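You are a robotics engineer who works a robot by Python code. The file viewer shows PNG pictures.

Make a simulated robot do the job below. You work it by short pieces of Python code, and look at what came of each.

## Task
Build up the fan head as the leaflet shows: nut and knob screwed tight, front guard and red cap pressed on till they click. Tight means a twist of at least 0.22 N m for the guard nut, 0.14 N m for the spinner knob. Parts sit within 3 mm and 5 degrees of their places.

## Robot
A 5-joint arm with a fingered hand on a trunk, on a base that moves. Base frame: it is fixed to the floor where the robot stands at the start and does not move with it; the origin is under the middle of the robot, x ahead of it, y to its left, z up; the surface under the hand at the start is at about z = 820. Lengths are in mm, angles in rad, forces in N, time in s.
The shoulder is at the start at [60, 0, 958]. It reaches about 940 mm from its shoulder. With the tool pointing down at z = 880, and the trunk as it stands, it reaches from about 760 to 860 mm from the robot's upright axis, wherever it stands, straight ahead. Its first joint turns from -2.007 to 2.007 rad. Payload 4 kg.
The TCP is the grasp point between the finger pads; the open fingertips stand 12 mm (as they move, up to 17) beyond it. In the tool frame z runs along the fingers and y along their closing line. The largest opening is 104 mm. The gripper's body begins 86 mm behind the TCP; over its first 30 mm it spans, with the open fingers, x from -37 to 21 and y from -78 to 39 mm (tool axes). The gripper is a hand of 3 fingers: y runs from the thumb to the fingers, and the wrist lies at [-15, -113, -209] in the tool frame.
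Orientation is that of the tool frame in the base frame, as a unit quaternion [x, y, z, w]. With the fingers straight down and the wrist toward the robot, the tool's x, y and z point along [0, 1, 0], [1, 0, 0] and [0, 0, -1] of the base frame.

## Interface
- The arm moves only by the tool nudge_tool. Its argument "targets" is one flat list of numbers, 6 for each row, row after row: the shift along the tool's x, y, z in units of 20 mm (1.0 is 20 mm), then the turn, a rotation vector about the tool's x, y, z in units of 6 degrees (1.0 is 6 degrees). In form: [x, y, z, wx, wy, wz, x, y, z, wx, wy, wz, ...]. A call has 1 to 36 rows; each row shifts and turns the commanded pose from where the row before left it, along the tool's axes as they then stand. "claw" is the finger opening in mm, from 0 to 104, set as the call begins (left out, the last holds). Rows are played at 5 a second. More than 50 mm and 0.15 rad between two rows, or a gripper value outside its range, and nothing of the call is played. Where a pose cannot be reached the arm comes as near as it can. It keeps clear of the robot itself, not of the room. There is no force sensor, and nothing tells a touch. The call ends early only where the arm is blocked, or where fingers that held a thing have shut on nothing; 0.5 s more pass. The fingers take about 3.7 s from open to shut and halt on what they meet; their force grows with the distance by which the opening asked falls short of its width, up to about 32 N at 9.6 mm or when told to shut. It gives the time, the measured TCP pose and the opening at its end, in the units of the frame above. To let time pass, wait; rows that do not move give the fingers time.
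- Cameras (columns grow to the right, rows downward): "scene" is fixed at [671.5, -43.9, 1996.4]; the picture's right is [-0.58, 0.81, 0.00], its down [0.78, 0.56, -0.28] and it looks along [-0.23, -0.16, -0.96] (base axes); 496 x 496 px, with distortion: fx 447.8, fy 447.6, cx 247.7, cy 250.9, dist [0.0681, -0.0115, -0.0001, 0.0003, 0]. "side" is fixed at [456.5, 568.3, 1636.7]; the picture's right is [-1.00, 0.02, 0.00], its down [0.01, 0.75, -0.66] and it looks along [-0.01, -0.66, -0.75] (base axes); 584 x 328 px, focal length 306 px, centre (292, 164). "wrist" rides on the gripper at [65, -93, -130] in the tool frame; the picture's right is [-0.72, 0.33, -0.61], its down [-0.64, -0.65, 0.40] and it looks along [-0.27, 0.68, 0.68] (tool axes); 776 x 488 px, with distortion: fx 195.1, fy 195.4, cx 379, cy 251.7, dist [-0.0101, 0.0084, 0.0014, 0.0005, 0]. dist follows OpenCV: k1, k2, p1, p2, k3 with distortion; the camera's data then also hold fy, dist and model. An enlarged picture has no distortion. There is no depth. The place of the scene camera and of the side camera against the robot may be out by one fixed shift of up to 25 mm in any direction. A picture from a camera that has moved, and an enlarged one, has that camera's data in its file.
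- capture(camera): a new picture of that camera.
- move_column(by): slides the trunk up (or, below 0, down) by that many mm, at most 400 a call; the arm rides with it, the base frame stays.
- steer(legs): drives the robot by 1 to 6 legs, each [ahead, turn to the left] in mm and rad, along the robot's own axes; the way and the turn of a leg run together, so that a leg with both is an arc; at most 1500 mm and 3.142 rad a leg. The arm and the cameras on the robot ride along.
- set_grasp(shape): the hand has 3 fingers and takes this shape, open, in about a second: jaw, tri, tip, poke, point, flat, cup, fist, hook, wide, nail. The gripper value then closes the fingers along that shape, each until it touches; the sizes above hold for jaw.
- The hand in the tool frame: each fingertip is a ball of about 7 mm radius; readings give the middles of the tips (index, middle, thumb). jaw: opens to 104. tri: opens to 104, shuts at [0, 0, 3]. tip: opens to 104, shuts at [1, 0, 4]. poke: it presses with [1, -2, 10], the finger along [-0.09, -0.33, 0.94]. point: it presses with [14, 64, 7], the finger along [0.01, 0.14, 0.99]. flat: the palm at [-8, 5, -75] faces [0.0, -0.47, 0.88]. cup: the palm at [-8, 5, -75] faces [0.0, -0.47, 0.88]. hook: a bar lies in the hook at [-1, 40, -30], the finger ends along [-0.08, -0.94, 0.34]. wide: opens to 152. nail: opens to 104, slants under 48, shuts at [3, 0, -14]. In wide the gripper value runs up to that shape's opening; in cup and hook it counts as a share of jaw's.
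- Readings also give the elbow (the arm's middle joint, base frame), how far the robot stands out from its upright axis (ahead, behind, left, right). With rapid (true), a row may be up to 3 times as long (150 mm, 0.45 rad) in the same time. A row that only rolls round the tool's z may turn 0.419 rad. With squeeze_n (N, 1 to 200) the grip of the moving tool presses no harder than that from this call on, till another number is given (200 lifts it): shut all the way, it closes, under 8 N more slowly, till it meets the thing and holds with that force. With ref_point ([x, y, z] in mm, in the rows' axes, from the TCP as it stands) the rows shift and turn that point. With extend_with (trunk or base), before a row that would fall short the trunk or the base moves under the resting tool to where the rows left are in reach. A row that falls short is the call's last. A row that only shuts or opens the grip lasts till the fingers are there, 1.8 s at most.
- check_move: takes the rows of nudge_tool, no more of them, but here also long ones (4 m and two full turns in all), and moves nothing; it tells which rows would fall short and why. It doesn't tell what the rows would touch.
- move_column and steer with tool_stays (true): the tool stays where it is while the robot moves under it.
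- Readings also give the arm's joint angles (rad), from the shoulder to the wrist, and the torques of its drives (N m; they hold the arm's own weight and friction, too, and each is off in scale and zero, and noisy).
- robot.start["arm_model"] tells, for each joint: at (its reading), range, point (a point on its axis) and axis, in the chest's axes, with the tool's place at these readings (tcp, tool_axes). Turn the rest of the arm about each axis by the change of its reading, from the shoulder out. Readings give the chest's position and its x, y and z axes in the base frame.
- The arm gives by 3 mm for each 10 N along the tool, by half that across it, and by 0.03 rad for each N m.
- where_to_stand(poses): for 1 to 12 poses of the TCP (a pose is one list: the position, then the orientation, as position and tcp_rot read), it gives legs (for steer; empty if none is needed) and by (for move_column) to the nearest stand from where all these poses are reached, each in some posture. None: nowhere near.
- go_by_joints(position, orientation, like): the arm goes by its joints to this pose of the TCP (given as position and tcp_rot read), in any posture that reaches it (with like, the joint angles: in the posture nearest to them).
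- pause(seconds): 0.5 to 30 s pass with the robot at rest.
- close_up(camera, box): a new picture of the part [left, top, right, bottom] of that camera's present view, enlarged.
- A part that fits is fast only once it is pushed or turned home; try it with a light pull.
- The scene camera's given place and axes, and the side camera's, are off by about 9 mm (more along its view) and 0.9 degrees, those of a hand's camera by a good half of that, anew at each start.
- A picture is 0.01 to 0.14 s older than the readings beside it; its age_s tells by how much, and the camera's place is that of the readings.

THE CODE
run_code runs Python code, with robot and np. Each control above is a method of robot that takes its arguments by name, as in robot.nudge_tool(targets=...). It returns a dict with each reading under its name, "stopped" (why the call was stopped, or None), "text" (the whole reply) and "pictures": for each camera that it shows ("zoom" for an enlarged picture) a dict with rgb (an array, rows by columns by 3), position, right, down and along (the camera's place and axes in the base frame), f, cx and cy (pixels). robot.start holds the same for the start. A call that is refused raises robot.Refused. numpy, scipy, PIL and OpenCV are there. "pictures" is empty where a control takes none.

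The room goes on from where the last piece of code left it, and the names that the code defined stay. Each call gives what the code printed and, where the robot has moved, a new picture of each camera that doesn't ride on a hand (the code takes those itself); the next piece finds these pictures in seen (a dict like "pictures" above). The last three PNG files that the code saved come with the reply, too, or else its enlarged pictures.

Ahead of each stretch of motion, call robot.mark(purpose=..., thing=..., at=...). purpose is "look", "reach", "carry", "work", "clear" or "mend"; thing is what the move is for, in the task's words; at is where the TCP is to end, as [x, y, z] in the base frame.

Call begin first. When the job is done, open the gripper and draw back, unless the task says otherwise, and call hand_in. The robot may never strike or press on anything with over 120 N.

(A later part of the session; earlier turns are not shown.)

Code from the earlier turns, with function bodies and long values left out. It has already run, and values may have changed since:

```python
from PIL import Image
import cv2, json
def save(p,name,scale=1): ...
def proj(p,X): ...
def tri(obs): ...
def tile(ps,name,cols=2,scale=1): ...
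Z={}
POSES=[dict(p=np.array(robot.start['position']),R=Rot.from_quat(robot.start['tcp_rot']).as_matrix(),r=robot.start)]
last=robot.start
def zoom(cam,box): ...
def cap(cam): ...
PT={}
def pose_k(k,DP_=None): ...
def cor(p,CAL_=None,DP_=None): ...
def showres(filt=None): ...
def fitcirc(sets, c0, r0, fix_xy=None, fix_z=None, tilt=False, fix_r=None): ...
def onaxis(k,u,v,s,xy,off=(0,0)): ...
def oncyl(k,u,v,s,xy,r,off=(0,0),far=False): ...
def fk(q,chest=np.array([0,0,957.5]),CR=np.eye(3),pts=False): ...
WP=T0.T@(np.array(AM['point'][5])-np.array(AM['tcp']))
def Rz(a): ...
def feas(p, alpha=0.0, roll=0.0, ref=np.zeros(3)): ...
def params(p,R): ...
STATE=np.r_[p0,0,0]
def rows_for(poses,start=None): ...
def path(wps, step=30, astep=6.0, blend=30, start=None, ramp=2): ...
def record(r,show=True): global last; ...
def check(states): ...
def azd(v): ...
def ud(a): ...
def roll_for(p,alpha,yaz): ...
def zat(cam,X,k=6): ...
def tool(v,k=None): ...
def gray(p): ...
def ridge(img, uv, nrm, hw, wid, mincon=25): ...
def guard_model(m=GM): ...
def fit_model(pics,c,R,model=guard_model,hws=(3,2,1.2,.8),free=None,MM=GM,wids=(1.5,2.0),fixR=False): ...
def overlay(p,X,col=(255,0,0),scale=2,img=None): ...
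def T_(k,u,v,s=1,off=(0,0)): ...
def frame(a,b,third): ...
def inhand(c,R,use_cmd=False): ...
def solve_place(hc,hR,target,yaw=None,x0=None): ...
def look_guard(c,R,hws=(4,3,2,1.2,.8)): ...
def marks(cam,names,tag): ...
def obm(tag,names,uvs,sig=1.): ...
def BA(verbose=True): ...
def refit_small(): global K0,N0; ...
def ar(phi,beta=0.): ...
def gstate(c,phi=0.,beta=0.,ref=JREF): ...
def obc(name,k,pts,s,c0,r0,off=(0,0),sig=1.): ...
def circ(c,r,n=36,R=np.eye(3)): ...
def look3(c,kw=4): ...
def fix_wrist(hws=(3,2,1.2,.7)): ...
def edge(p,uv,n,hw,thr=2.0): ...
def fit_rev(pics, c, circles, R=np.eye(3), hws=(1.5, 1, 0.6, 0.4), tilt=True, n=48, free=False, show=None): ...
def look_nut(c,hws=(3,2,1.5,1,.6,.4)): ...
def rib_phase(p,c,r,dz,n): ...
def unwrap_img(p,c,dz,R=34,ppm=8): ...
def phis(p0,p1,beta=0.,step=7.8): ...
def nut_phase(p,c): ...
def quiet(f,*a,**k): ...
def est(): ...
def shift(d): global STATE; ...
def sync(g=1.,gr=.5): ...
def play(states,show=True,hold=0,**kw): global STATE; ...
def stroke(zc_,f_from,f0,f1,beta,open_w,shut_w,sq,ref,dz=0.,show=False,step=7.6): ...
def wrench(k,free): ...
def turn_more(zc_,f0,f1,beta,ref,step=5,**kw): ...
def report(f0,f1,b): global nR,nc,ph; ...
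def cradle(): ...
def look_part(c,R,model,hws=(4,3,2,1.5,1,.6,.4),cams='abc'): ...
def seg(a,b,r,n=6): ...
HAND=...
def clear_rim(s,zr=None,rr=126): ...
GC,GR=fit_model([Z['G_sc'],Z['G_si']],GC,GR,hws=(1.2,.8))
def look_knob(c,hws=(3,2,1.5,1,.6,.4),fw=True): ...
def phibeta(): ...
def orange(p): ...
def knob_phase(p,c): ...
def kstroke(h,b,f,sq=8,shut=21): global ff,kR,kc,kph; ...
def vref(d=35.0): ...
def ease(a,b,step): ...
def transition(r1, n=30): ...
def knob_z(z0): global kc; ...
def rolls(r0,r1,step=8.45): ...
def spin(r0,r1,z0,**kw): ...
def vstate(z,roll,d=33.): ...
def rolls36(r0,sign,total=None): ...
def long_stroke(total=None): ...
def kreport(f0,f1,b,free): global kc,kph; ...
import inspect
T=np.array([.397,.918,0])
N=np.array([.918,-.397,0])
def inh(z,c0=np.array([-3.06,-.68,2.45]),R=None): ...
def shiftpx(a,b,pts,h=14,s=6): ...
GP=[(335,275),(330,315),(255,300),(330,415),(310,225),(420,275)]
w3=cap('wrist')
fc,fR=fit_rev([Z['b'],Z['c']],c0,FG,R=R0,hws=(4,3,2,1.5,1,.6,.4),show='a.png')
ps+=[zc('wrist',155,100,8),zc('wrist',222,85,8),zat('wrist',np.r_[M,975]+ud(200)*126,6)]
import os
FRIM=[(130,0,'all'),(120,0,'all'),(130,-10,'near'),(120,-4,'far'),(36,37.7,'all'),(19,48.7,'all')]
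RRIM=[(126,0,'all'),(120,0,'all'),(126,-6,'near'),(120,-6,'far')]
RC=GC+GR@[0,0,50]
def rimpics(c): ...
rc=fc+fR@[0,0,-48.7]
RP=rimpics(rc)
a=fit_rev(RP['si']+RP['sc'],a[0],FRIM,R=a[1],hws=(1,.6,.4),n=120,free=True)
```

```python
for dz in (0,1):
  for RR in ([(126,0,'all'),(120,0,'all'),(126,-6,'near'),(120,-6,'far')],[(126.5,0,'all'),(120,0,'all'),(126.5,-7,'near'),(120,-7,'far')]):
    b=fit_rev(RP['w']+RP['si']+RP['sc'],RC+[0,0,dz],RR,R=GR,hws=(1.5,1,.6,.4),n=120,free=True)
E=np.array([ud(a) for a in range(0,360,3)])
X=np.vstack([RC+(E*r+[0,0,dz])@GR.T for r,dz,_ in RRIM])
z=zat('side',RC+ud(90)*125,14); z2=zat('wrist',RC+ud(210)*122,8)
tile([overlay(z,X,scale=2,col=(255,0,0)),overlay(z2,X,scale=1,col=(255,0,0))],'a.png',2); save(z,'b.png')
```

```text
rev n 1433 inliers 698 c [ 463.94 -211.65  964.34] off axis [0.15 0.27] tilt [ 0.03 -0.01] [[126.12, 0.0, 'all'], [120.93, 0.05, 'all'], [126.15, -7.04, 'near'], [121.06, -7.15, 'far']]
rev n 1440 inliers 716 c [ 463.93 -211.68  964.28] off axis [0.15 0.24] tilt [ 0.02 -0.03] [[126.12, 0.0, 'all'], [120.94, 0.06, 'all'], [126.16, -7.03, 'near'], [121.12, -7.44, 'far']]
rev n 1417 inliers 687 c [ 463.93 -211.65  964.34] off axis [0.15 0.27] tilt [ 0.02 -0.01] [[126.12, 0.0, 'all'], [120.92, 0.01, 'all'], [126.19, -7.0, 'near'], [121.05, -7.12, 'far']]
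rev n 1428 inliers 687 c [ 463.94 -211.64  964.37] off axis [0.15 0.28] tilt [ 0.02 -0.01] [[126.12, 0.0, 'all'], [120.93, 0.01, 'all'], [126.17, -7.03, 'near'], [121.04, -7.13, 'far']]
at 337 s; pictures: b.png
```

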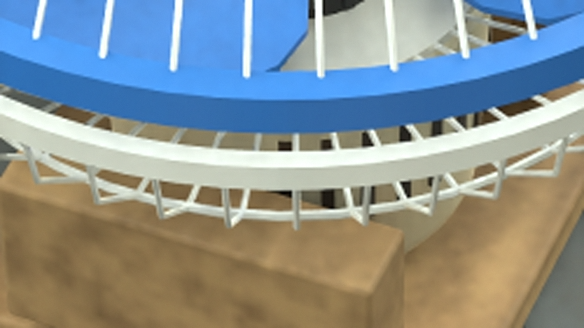

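```python
RC=np.array([463.93,-211.70,964.3]); RRIM=[(126.1,0,'all'),(120.95,0,'all'),(126.1,-7,'near'),(121,-7.1,'far')]
FRIM=[(130.1,0,'all'),(121,0,'all'),(130.1,-10.05,'near'),(121,-5,'far'),(36,37.55,'all'),(19,48.5,'all')]
rc,rR,_=fit_rev(RP['w']+RP['si']+RP['sc'],a[0],FRIM,R=a[1],hws=(1.5,1,.6,.4),n=120,free=True)
rc,rR=fit_rev(RP['w']+RP['si']+RP['sc'],a[0],FRIM,R=a[1],hws=(1,.6,.4),n=120)
hr,hRr=inhand(rc,rR,use_cmd=True)
sB,res=solve_place(hr,hRr,np.r_[RC[:2],976.3]); print(STATE,sB)
play(path([sB],step=7,ramp=1))
def look_rim(c,R=np.eye(3),hws=(3,2,1.5,1,.6,.4)):
    global RP
    RP=rimpics(c); c,R=fit_rev(RP['si']+RP['sc'],c,FRIM,R=R,hws=hws,n=120); return c,R
rc,rR=look_rim(np.r_[RC[:2],976.3])
fit_rev(RP['w'],rc,FRIM,R=rR,hws=(3,2,1.5,1,.6,.4),n=120)
tile(RP['si'][:3],'a.png',3); save(RP['w'][3],'b.png')
```

```text
rev n 2656 inliers 1470 c [ 463.96 -211.97  986.11] off axis [ 0.18 -0.05] tilt [-0.23 -1.19] [[130.15, 0.0, 'all'], [121.01, -0.07, 'all'], [130.01, -10.15, 'near'], [121.13, -4.24, 'far'], [36.09, 37.55, 'all'], [18.92, 48.28, 'all']]
rev n 2532 inliers 1379 c [ 463.92 -211.97  986.14] off axis [ 0.14 -0.05] tilt [-0.2  -1.15] 
[ 465.66 -209.79 1037.64   -1.1     0.43] [ 465.75 -208.44 1027.74   -1.5    -1.33]
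k 103 t 337.6 stopped None pos [ 466.6 -208.1 1027.2] err [ 0.85  0.34 -0.54] rot err mrad [ 2.68  2.75 -0.95] w 31.1 
  tips [[5.6, 22.0, 3.7], [-12.1, 22.4, 3.6], [-0.2, -24.6, 3.3]] q [0.504, -0.141, 0.0, 2.004, 0.0, 0.613, -0.019] tau [0.36, -8.06, -0.06, -8.33, 0.07, -0.8, 0.07] chest [1.3, 0.6, 958.1]
rev n 1882 inliers 1154 c [ 464.62 -211.37  976.38] off axis [0.83 0.55] tilt [-0.06 -0.25] 
rev n 732 inliers 456 c [ 464.71 -210.1   976.44] off axis [0.93 1.82] tilt [ 0.1  -0.37]
at 338 s; pictures: scene, side, a.png, b.png
```

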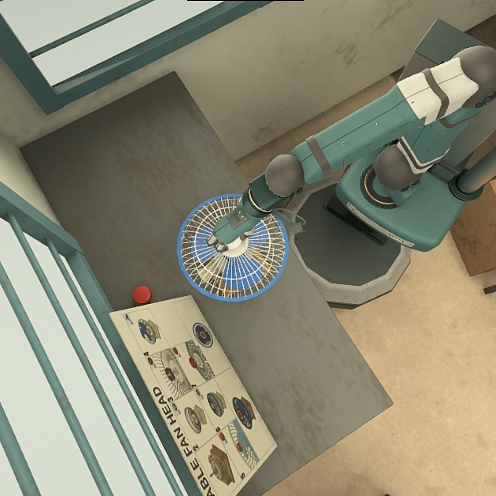

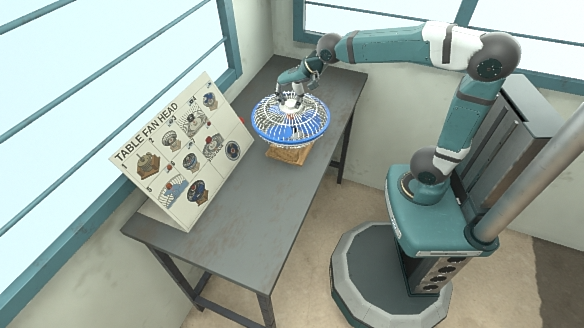

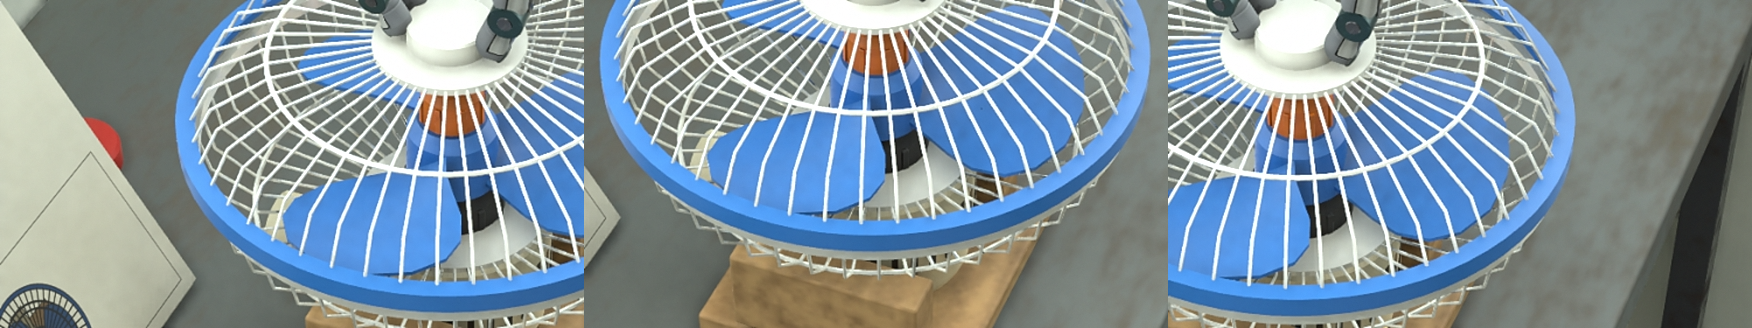

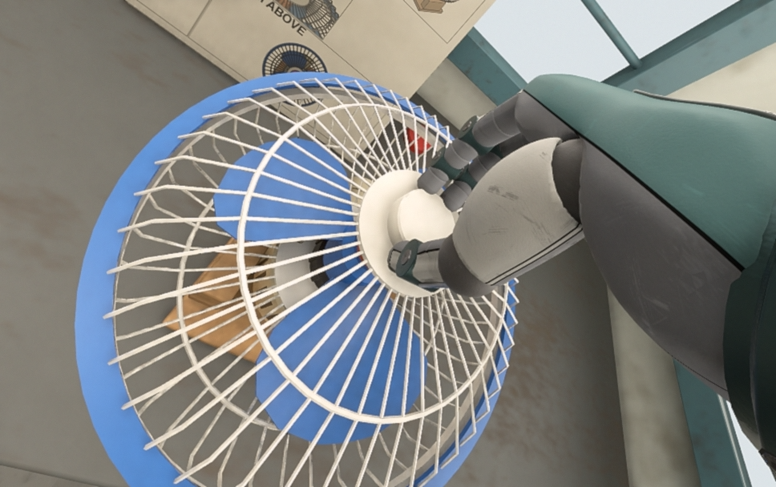

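```python
FRIM[3]=(121,-4.1,'far')
d=RC[:2]-rc[:2]
s1=STATE+np.r_[d,-1.5,0,0]; s2=STATE+np.r_[d,-4.5,0,0]; s3=STATE+np.r_[d,-8,0,0]
play([s1,s2,s3])
rc,rR=look_rim(np.r_[RC[:2],970.],hws=(4,3,2,1.5,1,.6,.4))
w4=cap('wrist'); print(shiftpx(w3,w4,GP))
FREE=np.array([.39,-8.15,-8.4,-.77,.08]); print(wrench(len(POSES)-1,FREE))
tile(RP['si'][:3],'a.png',3); save(RP['w'][2],'b.png')
```

```text
k 104 t 338.7 stopped None pos [ 466.9 -209.2 1020.1] err [ 1.84 -0.43  0.36] rot err mrad [2.68 2.75 0.4 ] w 31.2 
  tips [[5.6, 22.0, 3.7], [-12.1, 22.4, 3.6], [-0.2, -24.6, 3.3]] q [0.506, -0.138, 0.0, 2.019, 0.0, 0.592, -0.021] tau [0.54, -8.74, 0.12, -8.01, 0.06, -0.71, 0.08] chest [1.3, 0.6, 958.1]
rev n 1951 inliers 1219 c [ 464.28 -211.83  969.6 ] off axis [0.49 0.09] tilt [ 0.03 -0.02] 
[(0.0, 0.0, 0.88), (0.0, 0.1, 0.99), (0.1, 0.1, 0.86), (0.1, 0.0, 0.99), (0.2, 0.3, 0.7), (-0.1, 0.0, 0.99)]
[-0.53 -0.05 -0.06 -0.02]
at 339 s; pictures: scene, side, a.png, b.png
```

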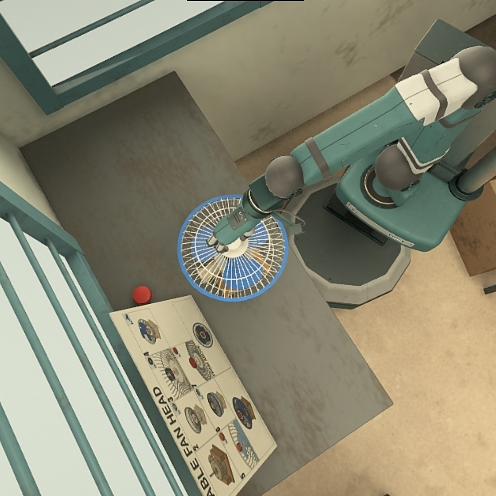

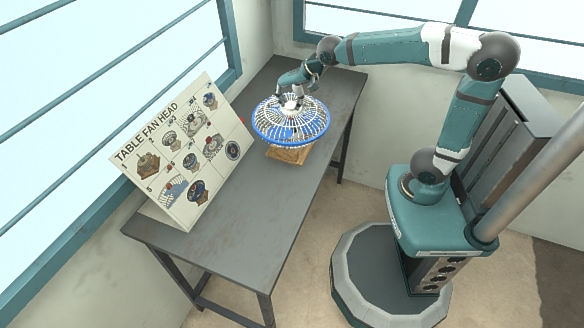

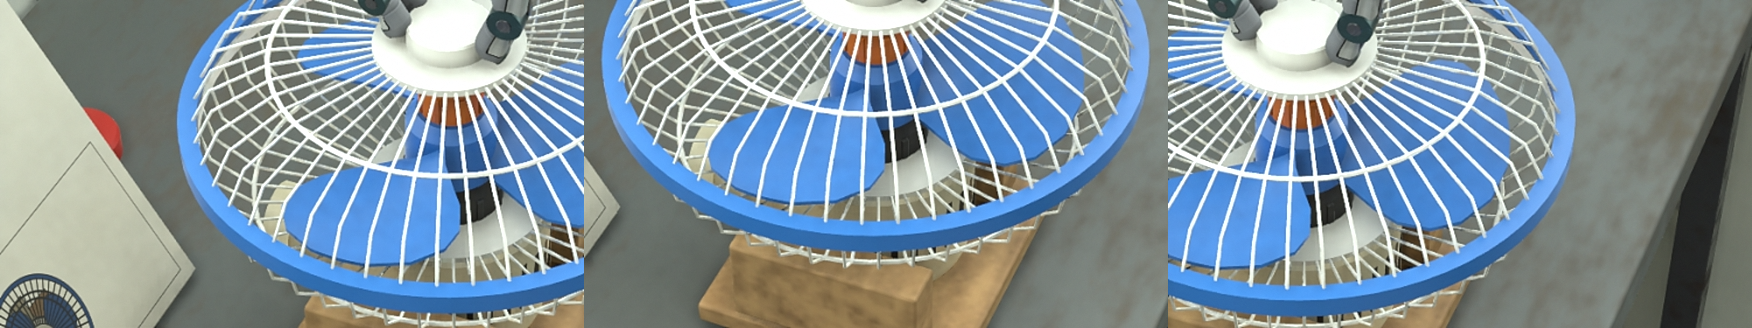

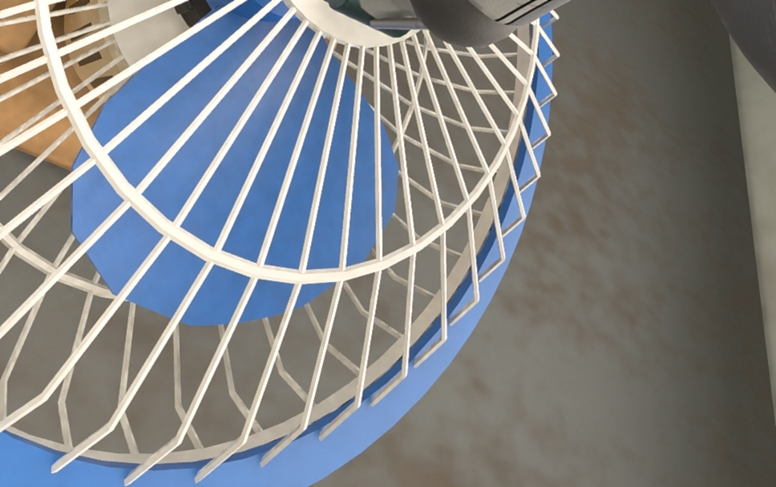

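```python
robot.mark(purpose='work',thing='front guard',at=[465.,-209.,1016.])
S_touch=STATE.copy(); Z['gap0']=zat('wrist',RC+ud(215)*121,10); Z['gs0']=zat('side',RC+ud(90)*128,14)
play([STATE+np.r_[0,0,-z,0,0] for z in (2,4.5,7,9)])
rc,rR=look_rim(np.r_[RC[:2],969.],hws=(2,1.5,1,.6,.4))
w5=cap('wrist'); print(shiftpx(w4,w5,GP))
print(wrench(len(POSES)-1,FREE))
Z['gap1']=zat('wrist',RC+ud(215)*121,10); Z['gs1']=zat('side',RC+ud(90)*128,14)
tile([Z['gap0'],Z['gap1'],Z['gs0'],Z['gs1']],'a.png',2); save(zat('wrist',rc+[0,0,48],5),'b.png')
```

```text
k 105 t 339.9 stopped None pos [ 466.2 -209.1 1016.1] err [ 1.14 -0.33  5.36] rot err mrad [ 2.02 -0.02 -2.31] w 31.8 
  tips [[5.7, 21.0, 4.3], [-10.7, 22.9, 3.4], [-0.2, -24.6, 3.3]] q [0.506, -0.136, 0.0, 2.025, 0.0, 0.583, -0.021] tau [0.12, -1.73, 0.23, -2.44, 0.04, 0.72, -0.01] chest [0.6, -0.1, 957.9]
rev n 1946 inliers 1260 c [ 463.92 -211.66  968.45] off axis [0.13 0.26] tilt [0.   0.01] 
[(0.3, -0.6, 0.99), (0.3, -0.4, 0.99), (-0.1, -0.6, 0.96), (0.6, 0.2, 0.99), (0.0, -0.8, 0.96), (0.0, 0.0, 1.0)]
[  0.7    0.27 -13.33   0.01]
at 340 s; pictures: scene, side, a.png, b.png
```

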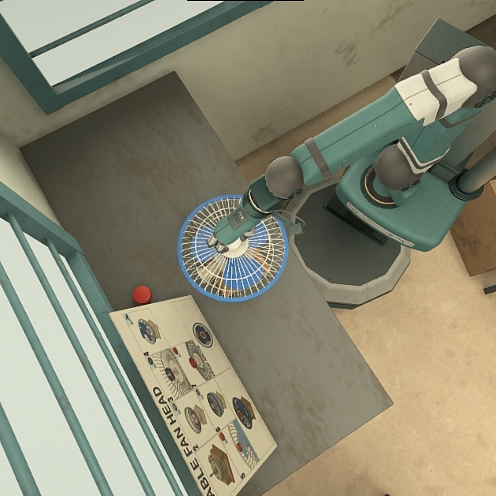

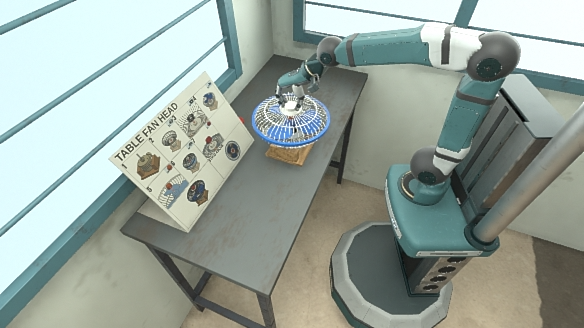

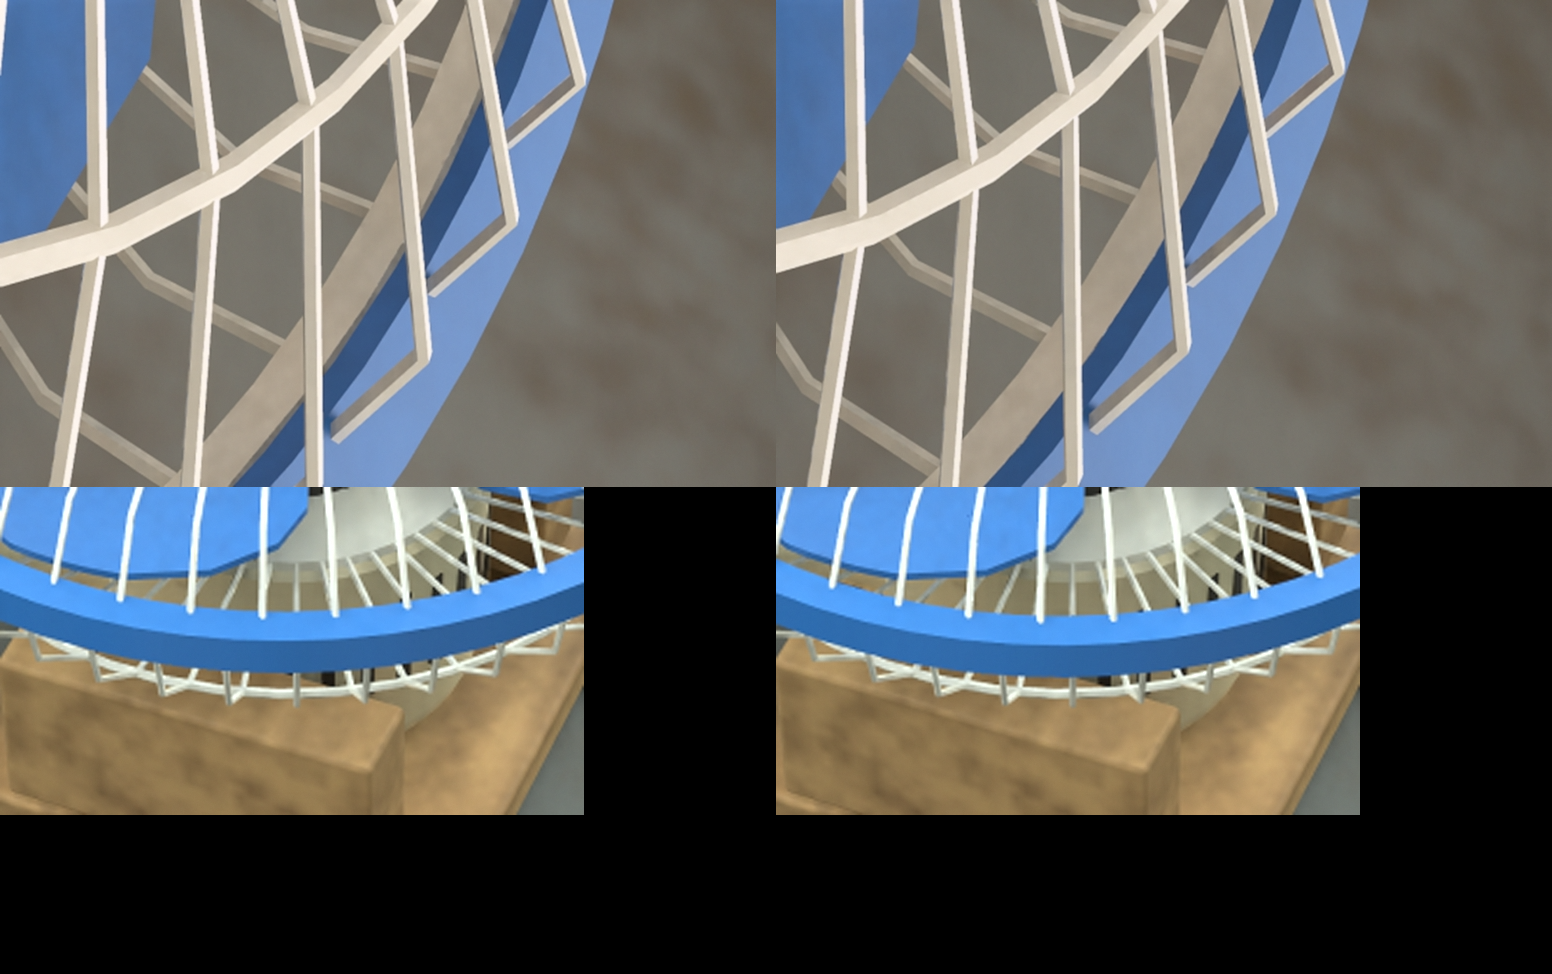

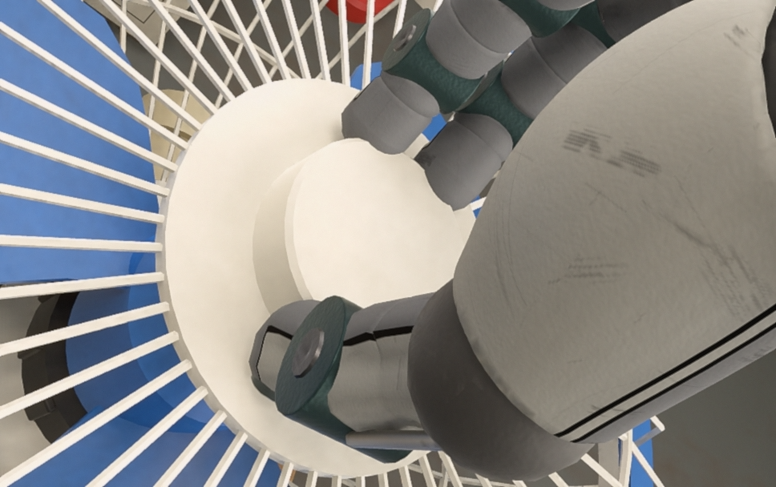

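```python
play([STATE+np.r_[0,0,z,0,0] for z in (3,6.5,9,10.5)])
rc,rR=look_rim(np.r_[RC[:2],969.],hws=(3,2,1.5,1,.6,.4))
w6=cap('wrist'); print(shiftpx(w4,w6,GP))
print(wrench(len(POSES)-1,FREE))
Z['gap2']=zat('wrist',RC+ud(215)*121,10); Z['gs2']=zat('side',RC+ud(90)*128,14)
tile([Z['gap1'],Z['gap2'],Z['gs1'],Z['gs2']],'a.png',2); save(zat('wrist',rc+[0,0,48],5),'b.png')
```

```text
k 106 t 341.2 stopped None pos [ 467.2 -209.2 1019. ] err [ 2.14 -0.43 -2.24] rot err mrad [6.11 4.81 0.41] w 30.3 
  tips [[5.7, 21.0, 4.3], [-11.5, 22.2, 4.4], [-0.2, -24.6, 3.3]] q [0.506, -0.14, 0.0, 2.021, 0.0, 0.593, -0.021] tau [0.36, -10.83, 0.09, -9.91, 0.01, -1.11, 0.17] chest [0.2, 0.0, 958.3]
rev n 1935 inliers 1259 c [ 463.91 -211.67  968.45] off axis [0.13 0.25] tilt [-0.    0.01] 
[(-0.1, 0.1, 0.98), (-0.2, 0.1, 1.0), (0.1, -0.1, 0.95), (-0.3, -0.2, 0.99), (0.0, 0.1, 0.95), (0.0, -0.1, 1.0)]
[-0.81  0.67  4.39 -0.07]
at 341 s; pictures: scene, side, a.png, b.png
```

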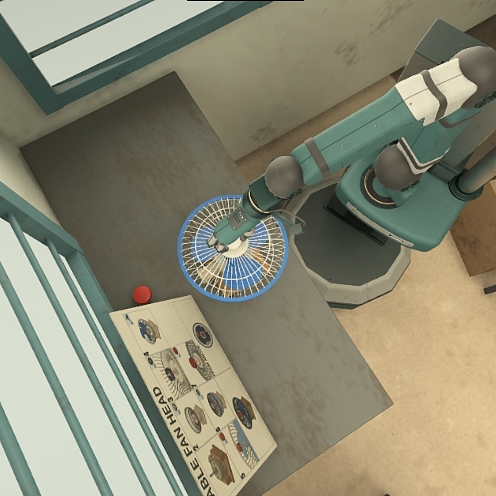

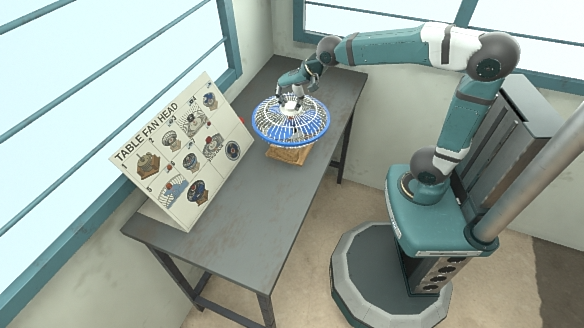

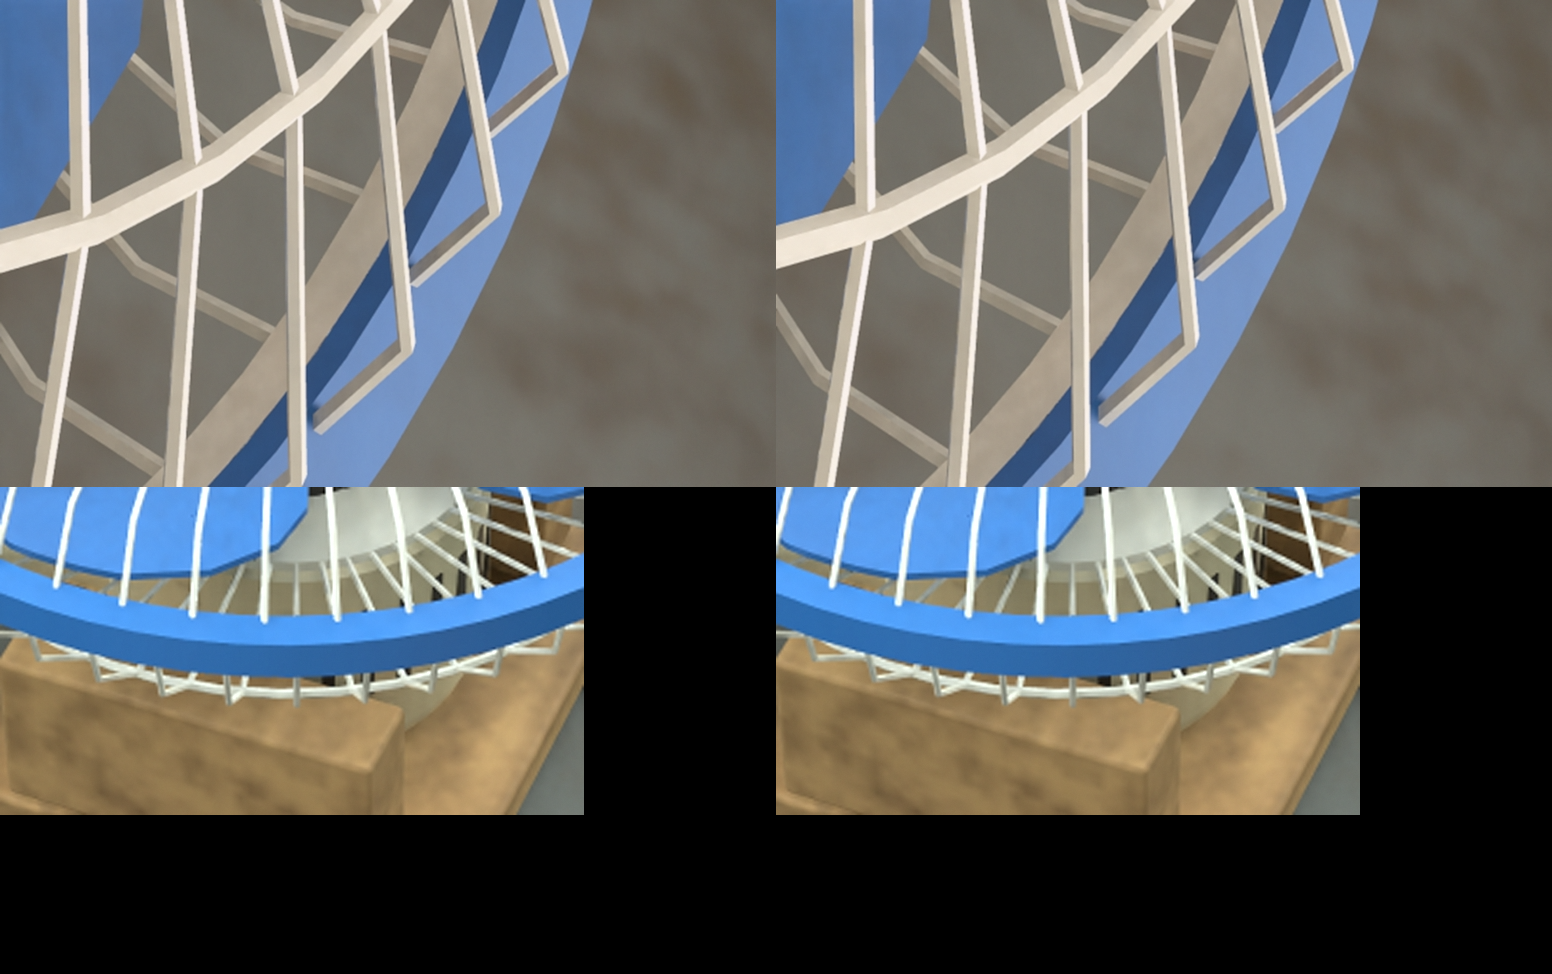

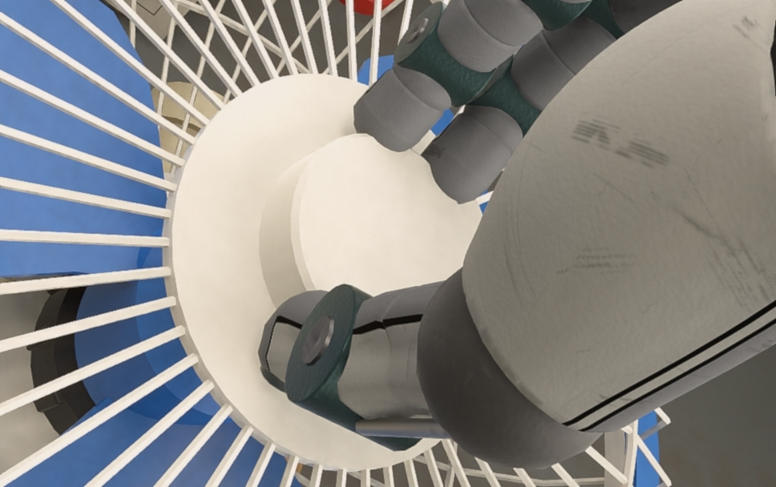

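```python
FRC=rc.copy(); BT=FRC+[0,0,48.4]
CT=np.array([676.9,-349.1,837.])
Z['k_sc']=zat('scene',CT+[0,0,30],3); Z['k_si']=zat('side',CT+[-60,0,120],2.5); Z['k_w']=zat('wrist',CT+[0,0,60],3)
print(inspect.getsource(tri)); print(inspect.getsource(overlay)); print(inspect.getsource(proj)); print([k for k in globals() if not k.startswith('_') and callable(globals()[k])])
save(Z['k_sc'],'a.png',2); save(Z['k_si'],'b.png',2.5); save(Z['k_w'],'c.png',2)
```

```text
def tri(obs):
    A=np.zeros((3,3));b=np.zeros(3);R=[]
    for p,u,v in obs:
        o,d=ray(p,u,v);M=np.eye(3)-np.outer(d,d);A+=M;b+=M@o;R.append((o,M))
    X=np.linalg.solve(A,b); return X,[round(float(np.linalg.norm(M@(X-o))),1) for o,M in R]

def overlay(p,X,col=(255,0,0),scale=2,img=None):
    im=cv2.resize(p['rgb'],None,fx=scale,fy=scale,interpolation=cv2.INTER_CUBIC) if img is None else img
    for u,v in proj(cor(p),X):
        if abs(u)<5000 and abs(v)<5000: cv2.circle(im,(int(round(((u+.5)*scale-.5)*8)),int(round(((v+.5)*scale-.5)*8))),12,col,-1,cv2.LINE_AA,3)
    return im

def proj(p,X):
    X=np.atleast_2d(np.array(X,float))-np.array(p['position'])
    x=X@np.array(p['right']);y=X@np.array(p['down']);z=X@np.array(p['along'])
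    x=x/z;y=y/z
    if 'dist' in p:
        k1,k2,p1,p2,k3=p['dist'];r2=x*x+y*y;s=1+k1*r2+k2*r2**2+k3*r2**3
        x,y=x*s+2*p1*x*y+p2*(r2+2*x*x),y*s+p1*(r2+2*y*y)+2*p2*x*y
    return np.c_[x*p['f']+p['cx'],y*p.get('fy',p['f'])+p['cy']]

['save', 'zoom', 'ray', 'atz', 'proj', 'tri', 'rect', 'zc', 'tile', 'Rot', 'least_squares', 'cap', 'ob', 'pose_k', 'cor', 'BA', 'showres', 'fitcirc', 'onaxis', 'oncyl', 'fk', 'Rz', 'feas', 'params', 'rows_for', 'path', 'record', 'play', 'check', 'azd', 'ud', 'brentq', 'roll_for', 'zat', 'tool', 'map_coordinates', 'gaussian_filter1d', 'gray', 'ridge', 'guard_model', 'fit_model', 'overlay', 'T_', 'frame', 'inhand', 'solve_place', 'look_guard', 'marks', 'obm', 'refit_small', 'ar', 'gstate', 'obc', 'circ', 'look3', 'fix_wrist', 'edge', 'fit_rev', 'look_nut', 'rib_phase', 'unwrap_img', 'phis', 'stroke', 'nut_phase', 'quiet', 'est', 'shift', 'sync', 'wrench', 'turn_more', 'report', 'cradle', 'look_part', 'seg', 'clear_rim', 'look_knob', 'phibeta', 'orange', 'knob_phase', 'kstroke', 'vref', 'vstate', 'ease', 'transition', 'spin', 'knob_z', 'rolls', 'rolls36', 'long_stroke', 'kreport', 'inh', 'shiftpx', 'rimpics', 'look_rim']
at 341 s; pictures: a.png, b.png, c.png
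```

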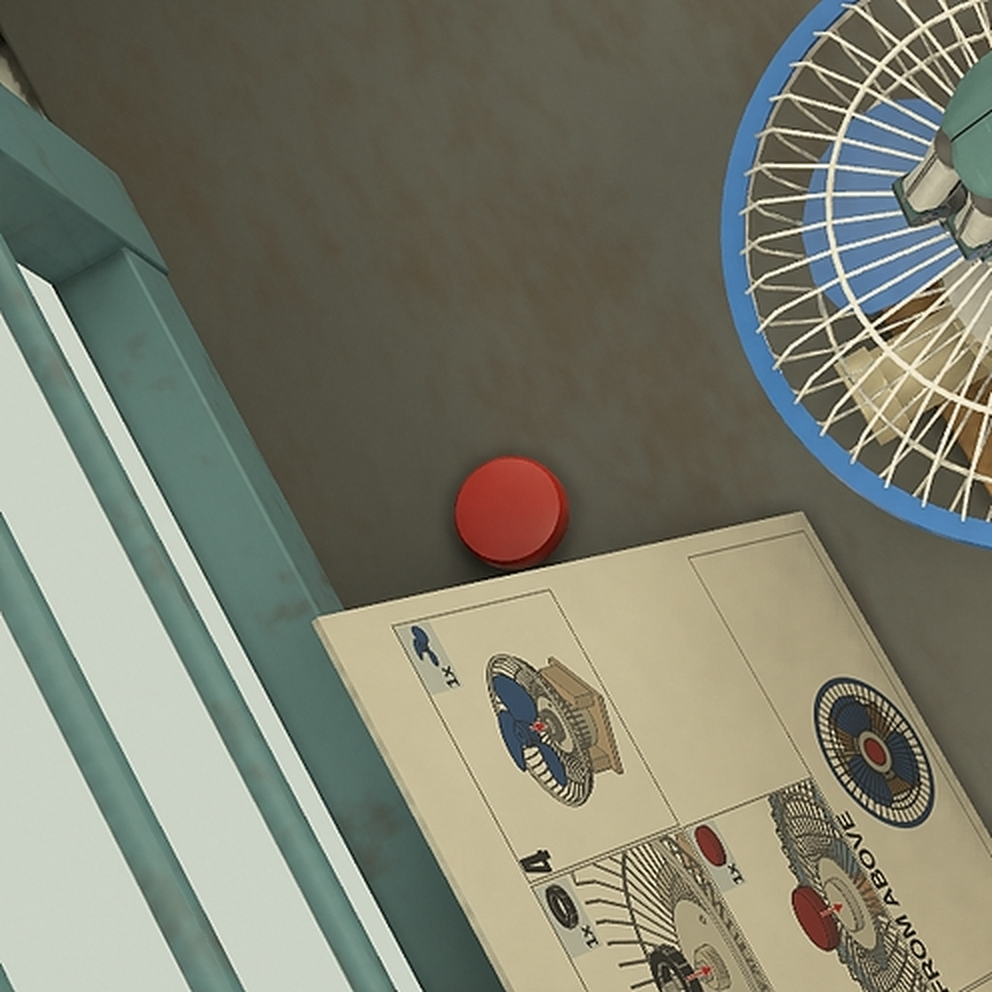

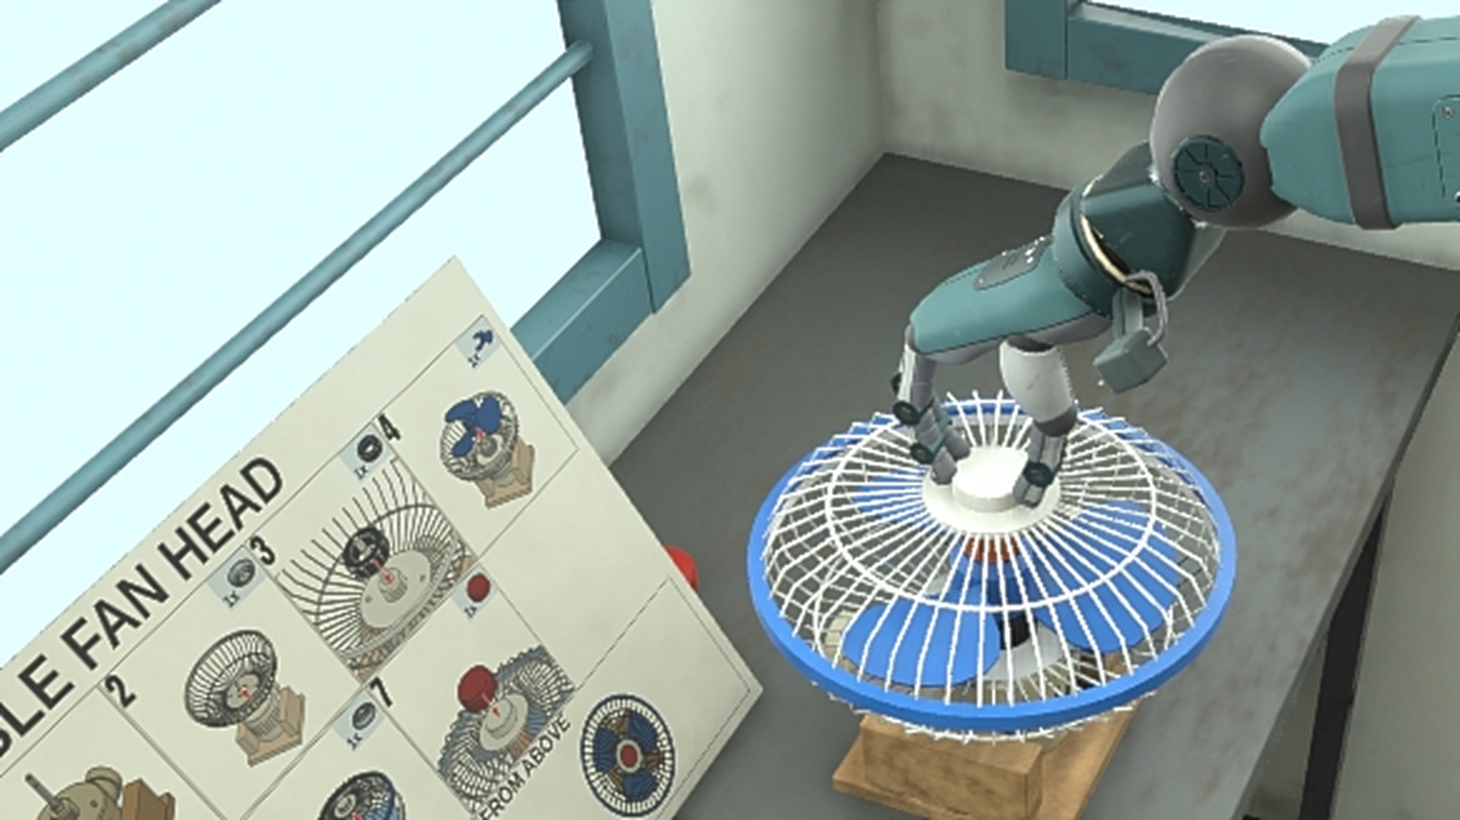

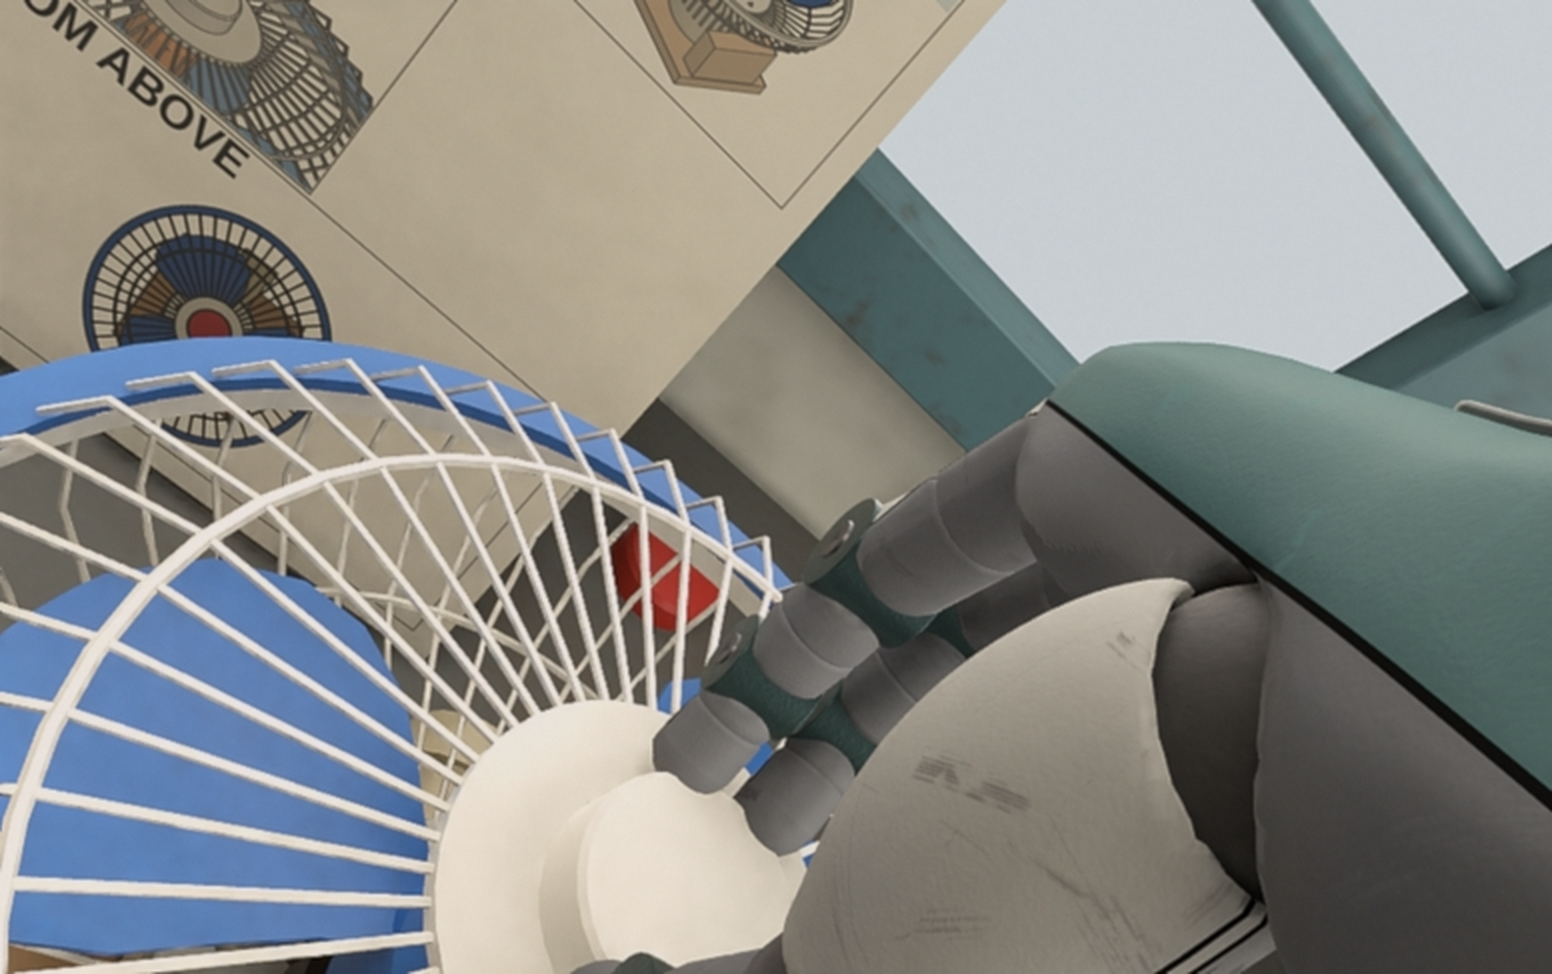

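```python
sc,si=cor(Z['k_sc']),cor(Z['k_si'])
def nt(X): return np.array([X@N,X@T,X[2]])
for nm,a,b in [('sill top',(128,249),(641,247)),('sill bot',(167,273),(657,312)),('leaf top',(313,618),(455,256)),('leaf bot',(803,512),(763,690))]:
    X,e=tri([(sc,a[0]/2-.25,a[1]/2-.25),(si,b[0]/2.5-.3,b[1]/2.5-.3)]); print(nm,nt(X),e); PT[nm]=X
_,_,cc=fit_rev(RP['si']+RP['sc'],FRC,[(130.1,0,'all'),(130.1,-10.05,'near'),(85,31,'all')],hws=(3,2,1.5,1),n=120,free=True)
# cap
Z['k6_sc']=zat('scene',CT,12); Z['k6_si']=zat('side',CT,14); Z['k6_w']=zat('wrist',CT,14)
CAPM=[(22,0,'all'),(24,-15.5,'near'),(24,-2,'all')]
cT,cR,cm=fit_rev([Z['k6_sc'],Z['k6_si'],Z['k6_w']],CT,CAPM,hws=(2,1.5,1,.6,.4),free=True,tilt=False,show='b.png')
# arm spheres
def draw_sph(p,S,scale=2):
    q=cor(p); im=cv2.resize(p['rgb'],None,fx=scale,fy=scale,interpolation=cv2.INTER_CUBIC)
    for X,r in S:
        u,v=proj(q,X)[0]; d=(X-q['position'])@q['along']; cv2.circle(im,(int(u*scale),int(v*scale)),int(r*q['f']/d*scale),(255,0,0),1,cv2.LINE_AA)
    return im
t,S=pose_k(len(POSES)-1); el=np.array(last['elbow'] if isinstance(last,dict) and 'elbow' in last else POSES[-1]['r']['elbow']); wr=t+S@WP
print(np.linalg.norm(el-wr),np.linalg.norm(el-[60,0,958]))
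SP=[(t+S@c,r) for c,r in HAND]+[(wr+(el-wr)*f,50) for f in (.2,.35,.5,.65,.8)]
z=zat('side',wr,2.5); z2=zat('scene',wr,2.5)
tile([draw_sph(z,SP),draw_sph(z2,SP,1.5)],'a.png',2); # save
save(Z['k6_sc'],'c.png')
```

```text
sill top [ 822.61 -179.76  978.01] [0.3, 0.3]
sill bot [ 822.41 -183.96  928.29] [0.9, 0.9]
leaf top [ 804.57   11.17 1085.41] [0.1, 0.1]
leaf bot [652.41  12.07 827.52] [0.0, 0.0]
rev n 1011 inliers 573 c [ 463.96 -211.6   968.43] off axis [0.18 0.32] tilt [ 0.   -0.08] [[130.16, 0.0, 'all'], [129.98, -10.26, 'near'], [85.57, 32.41, 'all']]
rev n 224 inliers 167 c [ 677.1  -348.93  836.51] off axis [ 213.32 -137.01] tilt [-0.  0.] [[22.01, 0.0, 'all'], [23.61, -15.05, 'near'], [23.64, -3.23, 'all']]
355.8898318563547 340.79427812098027
at 341 s; pictures: b.png, c.png
```

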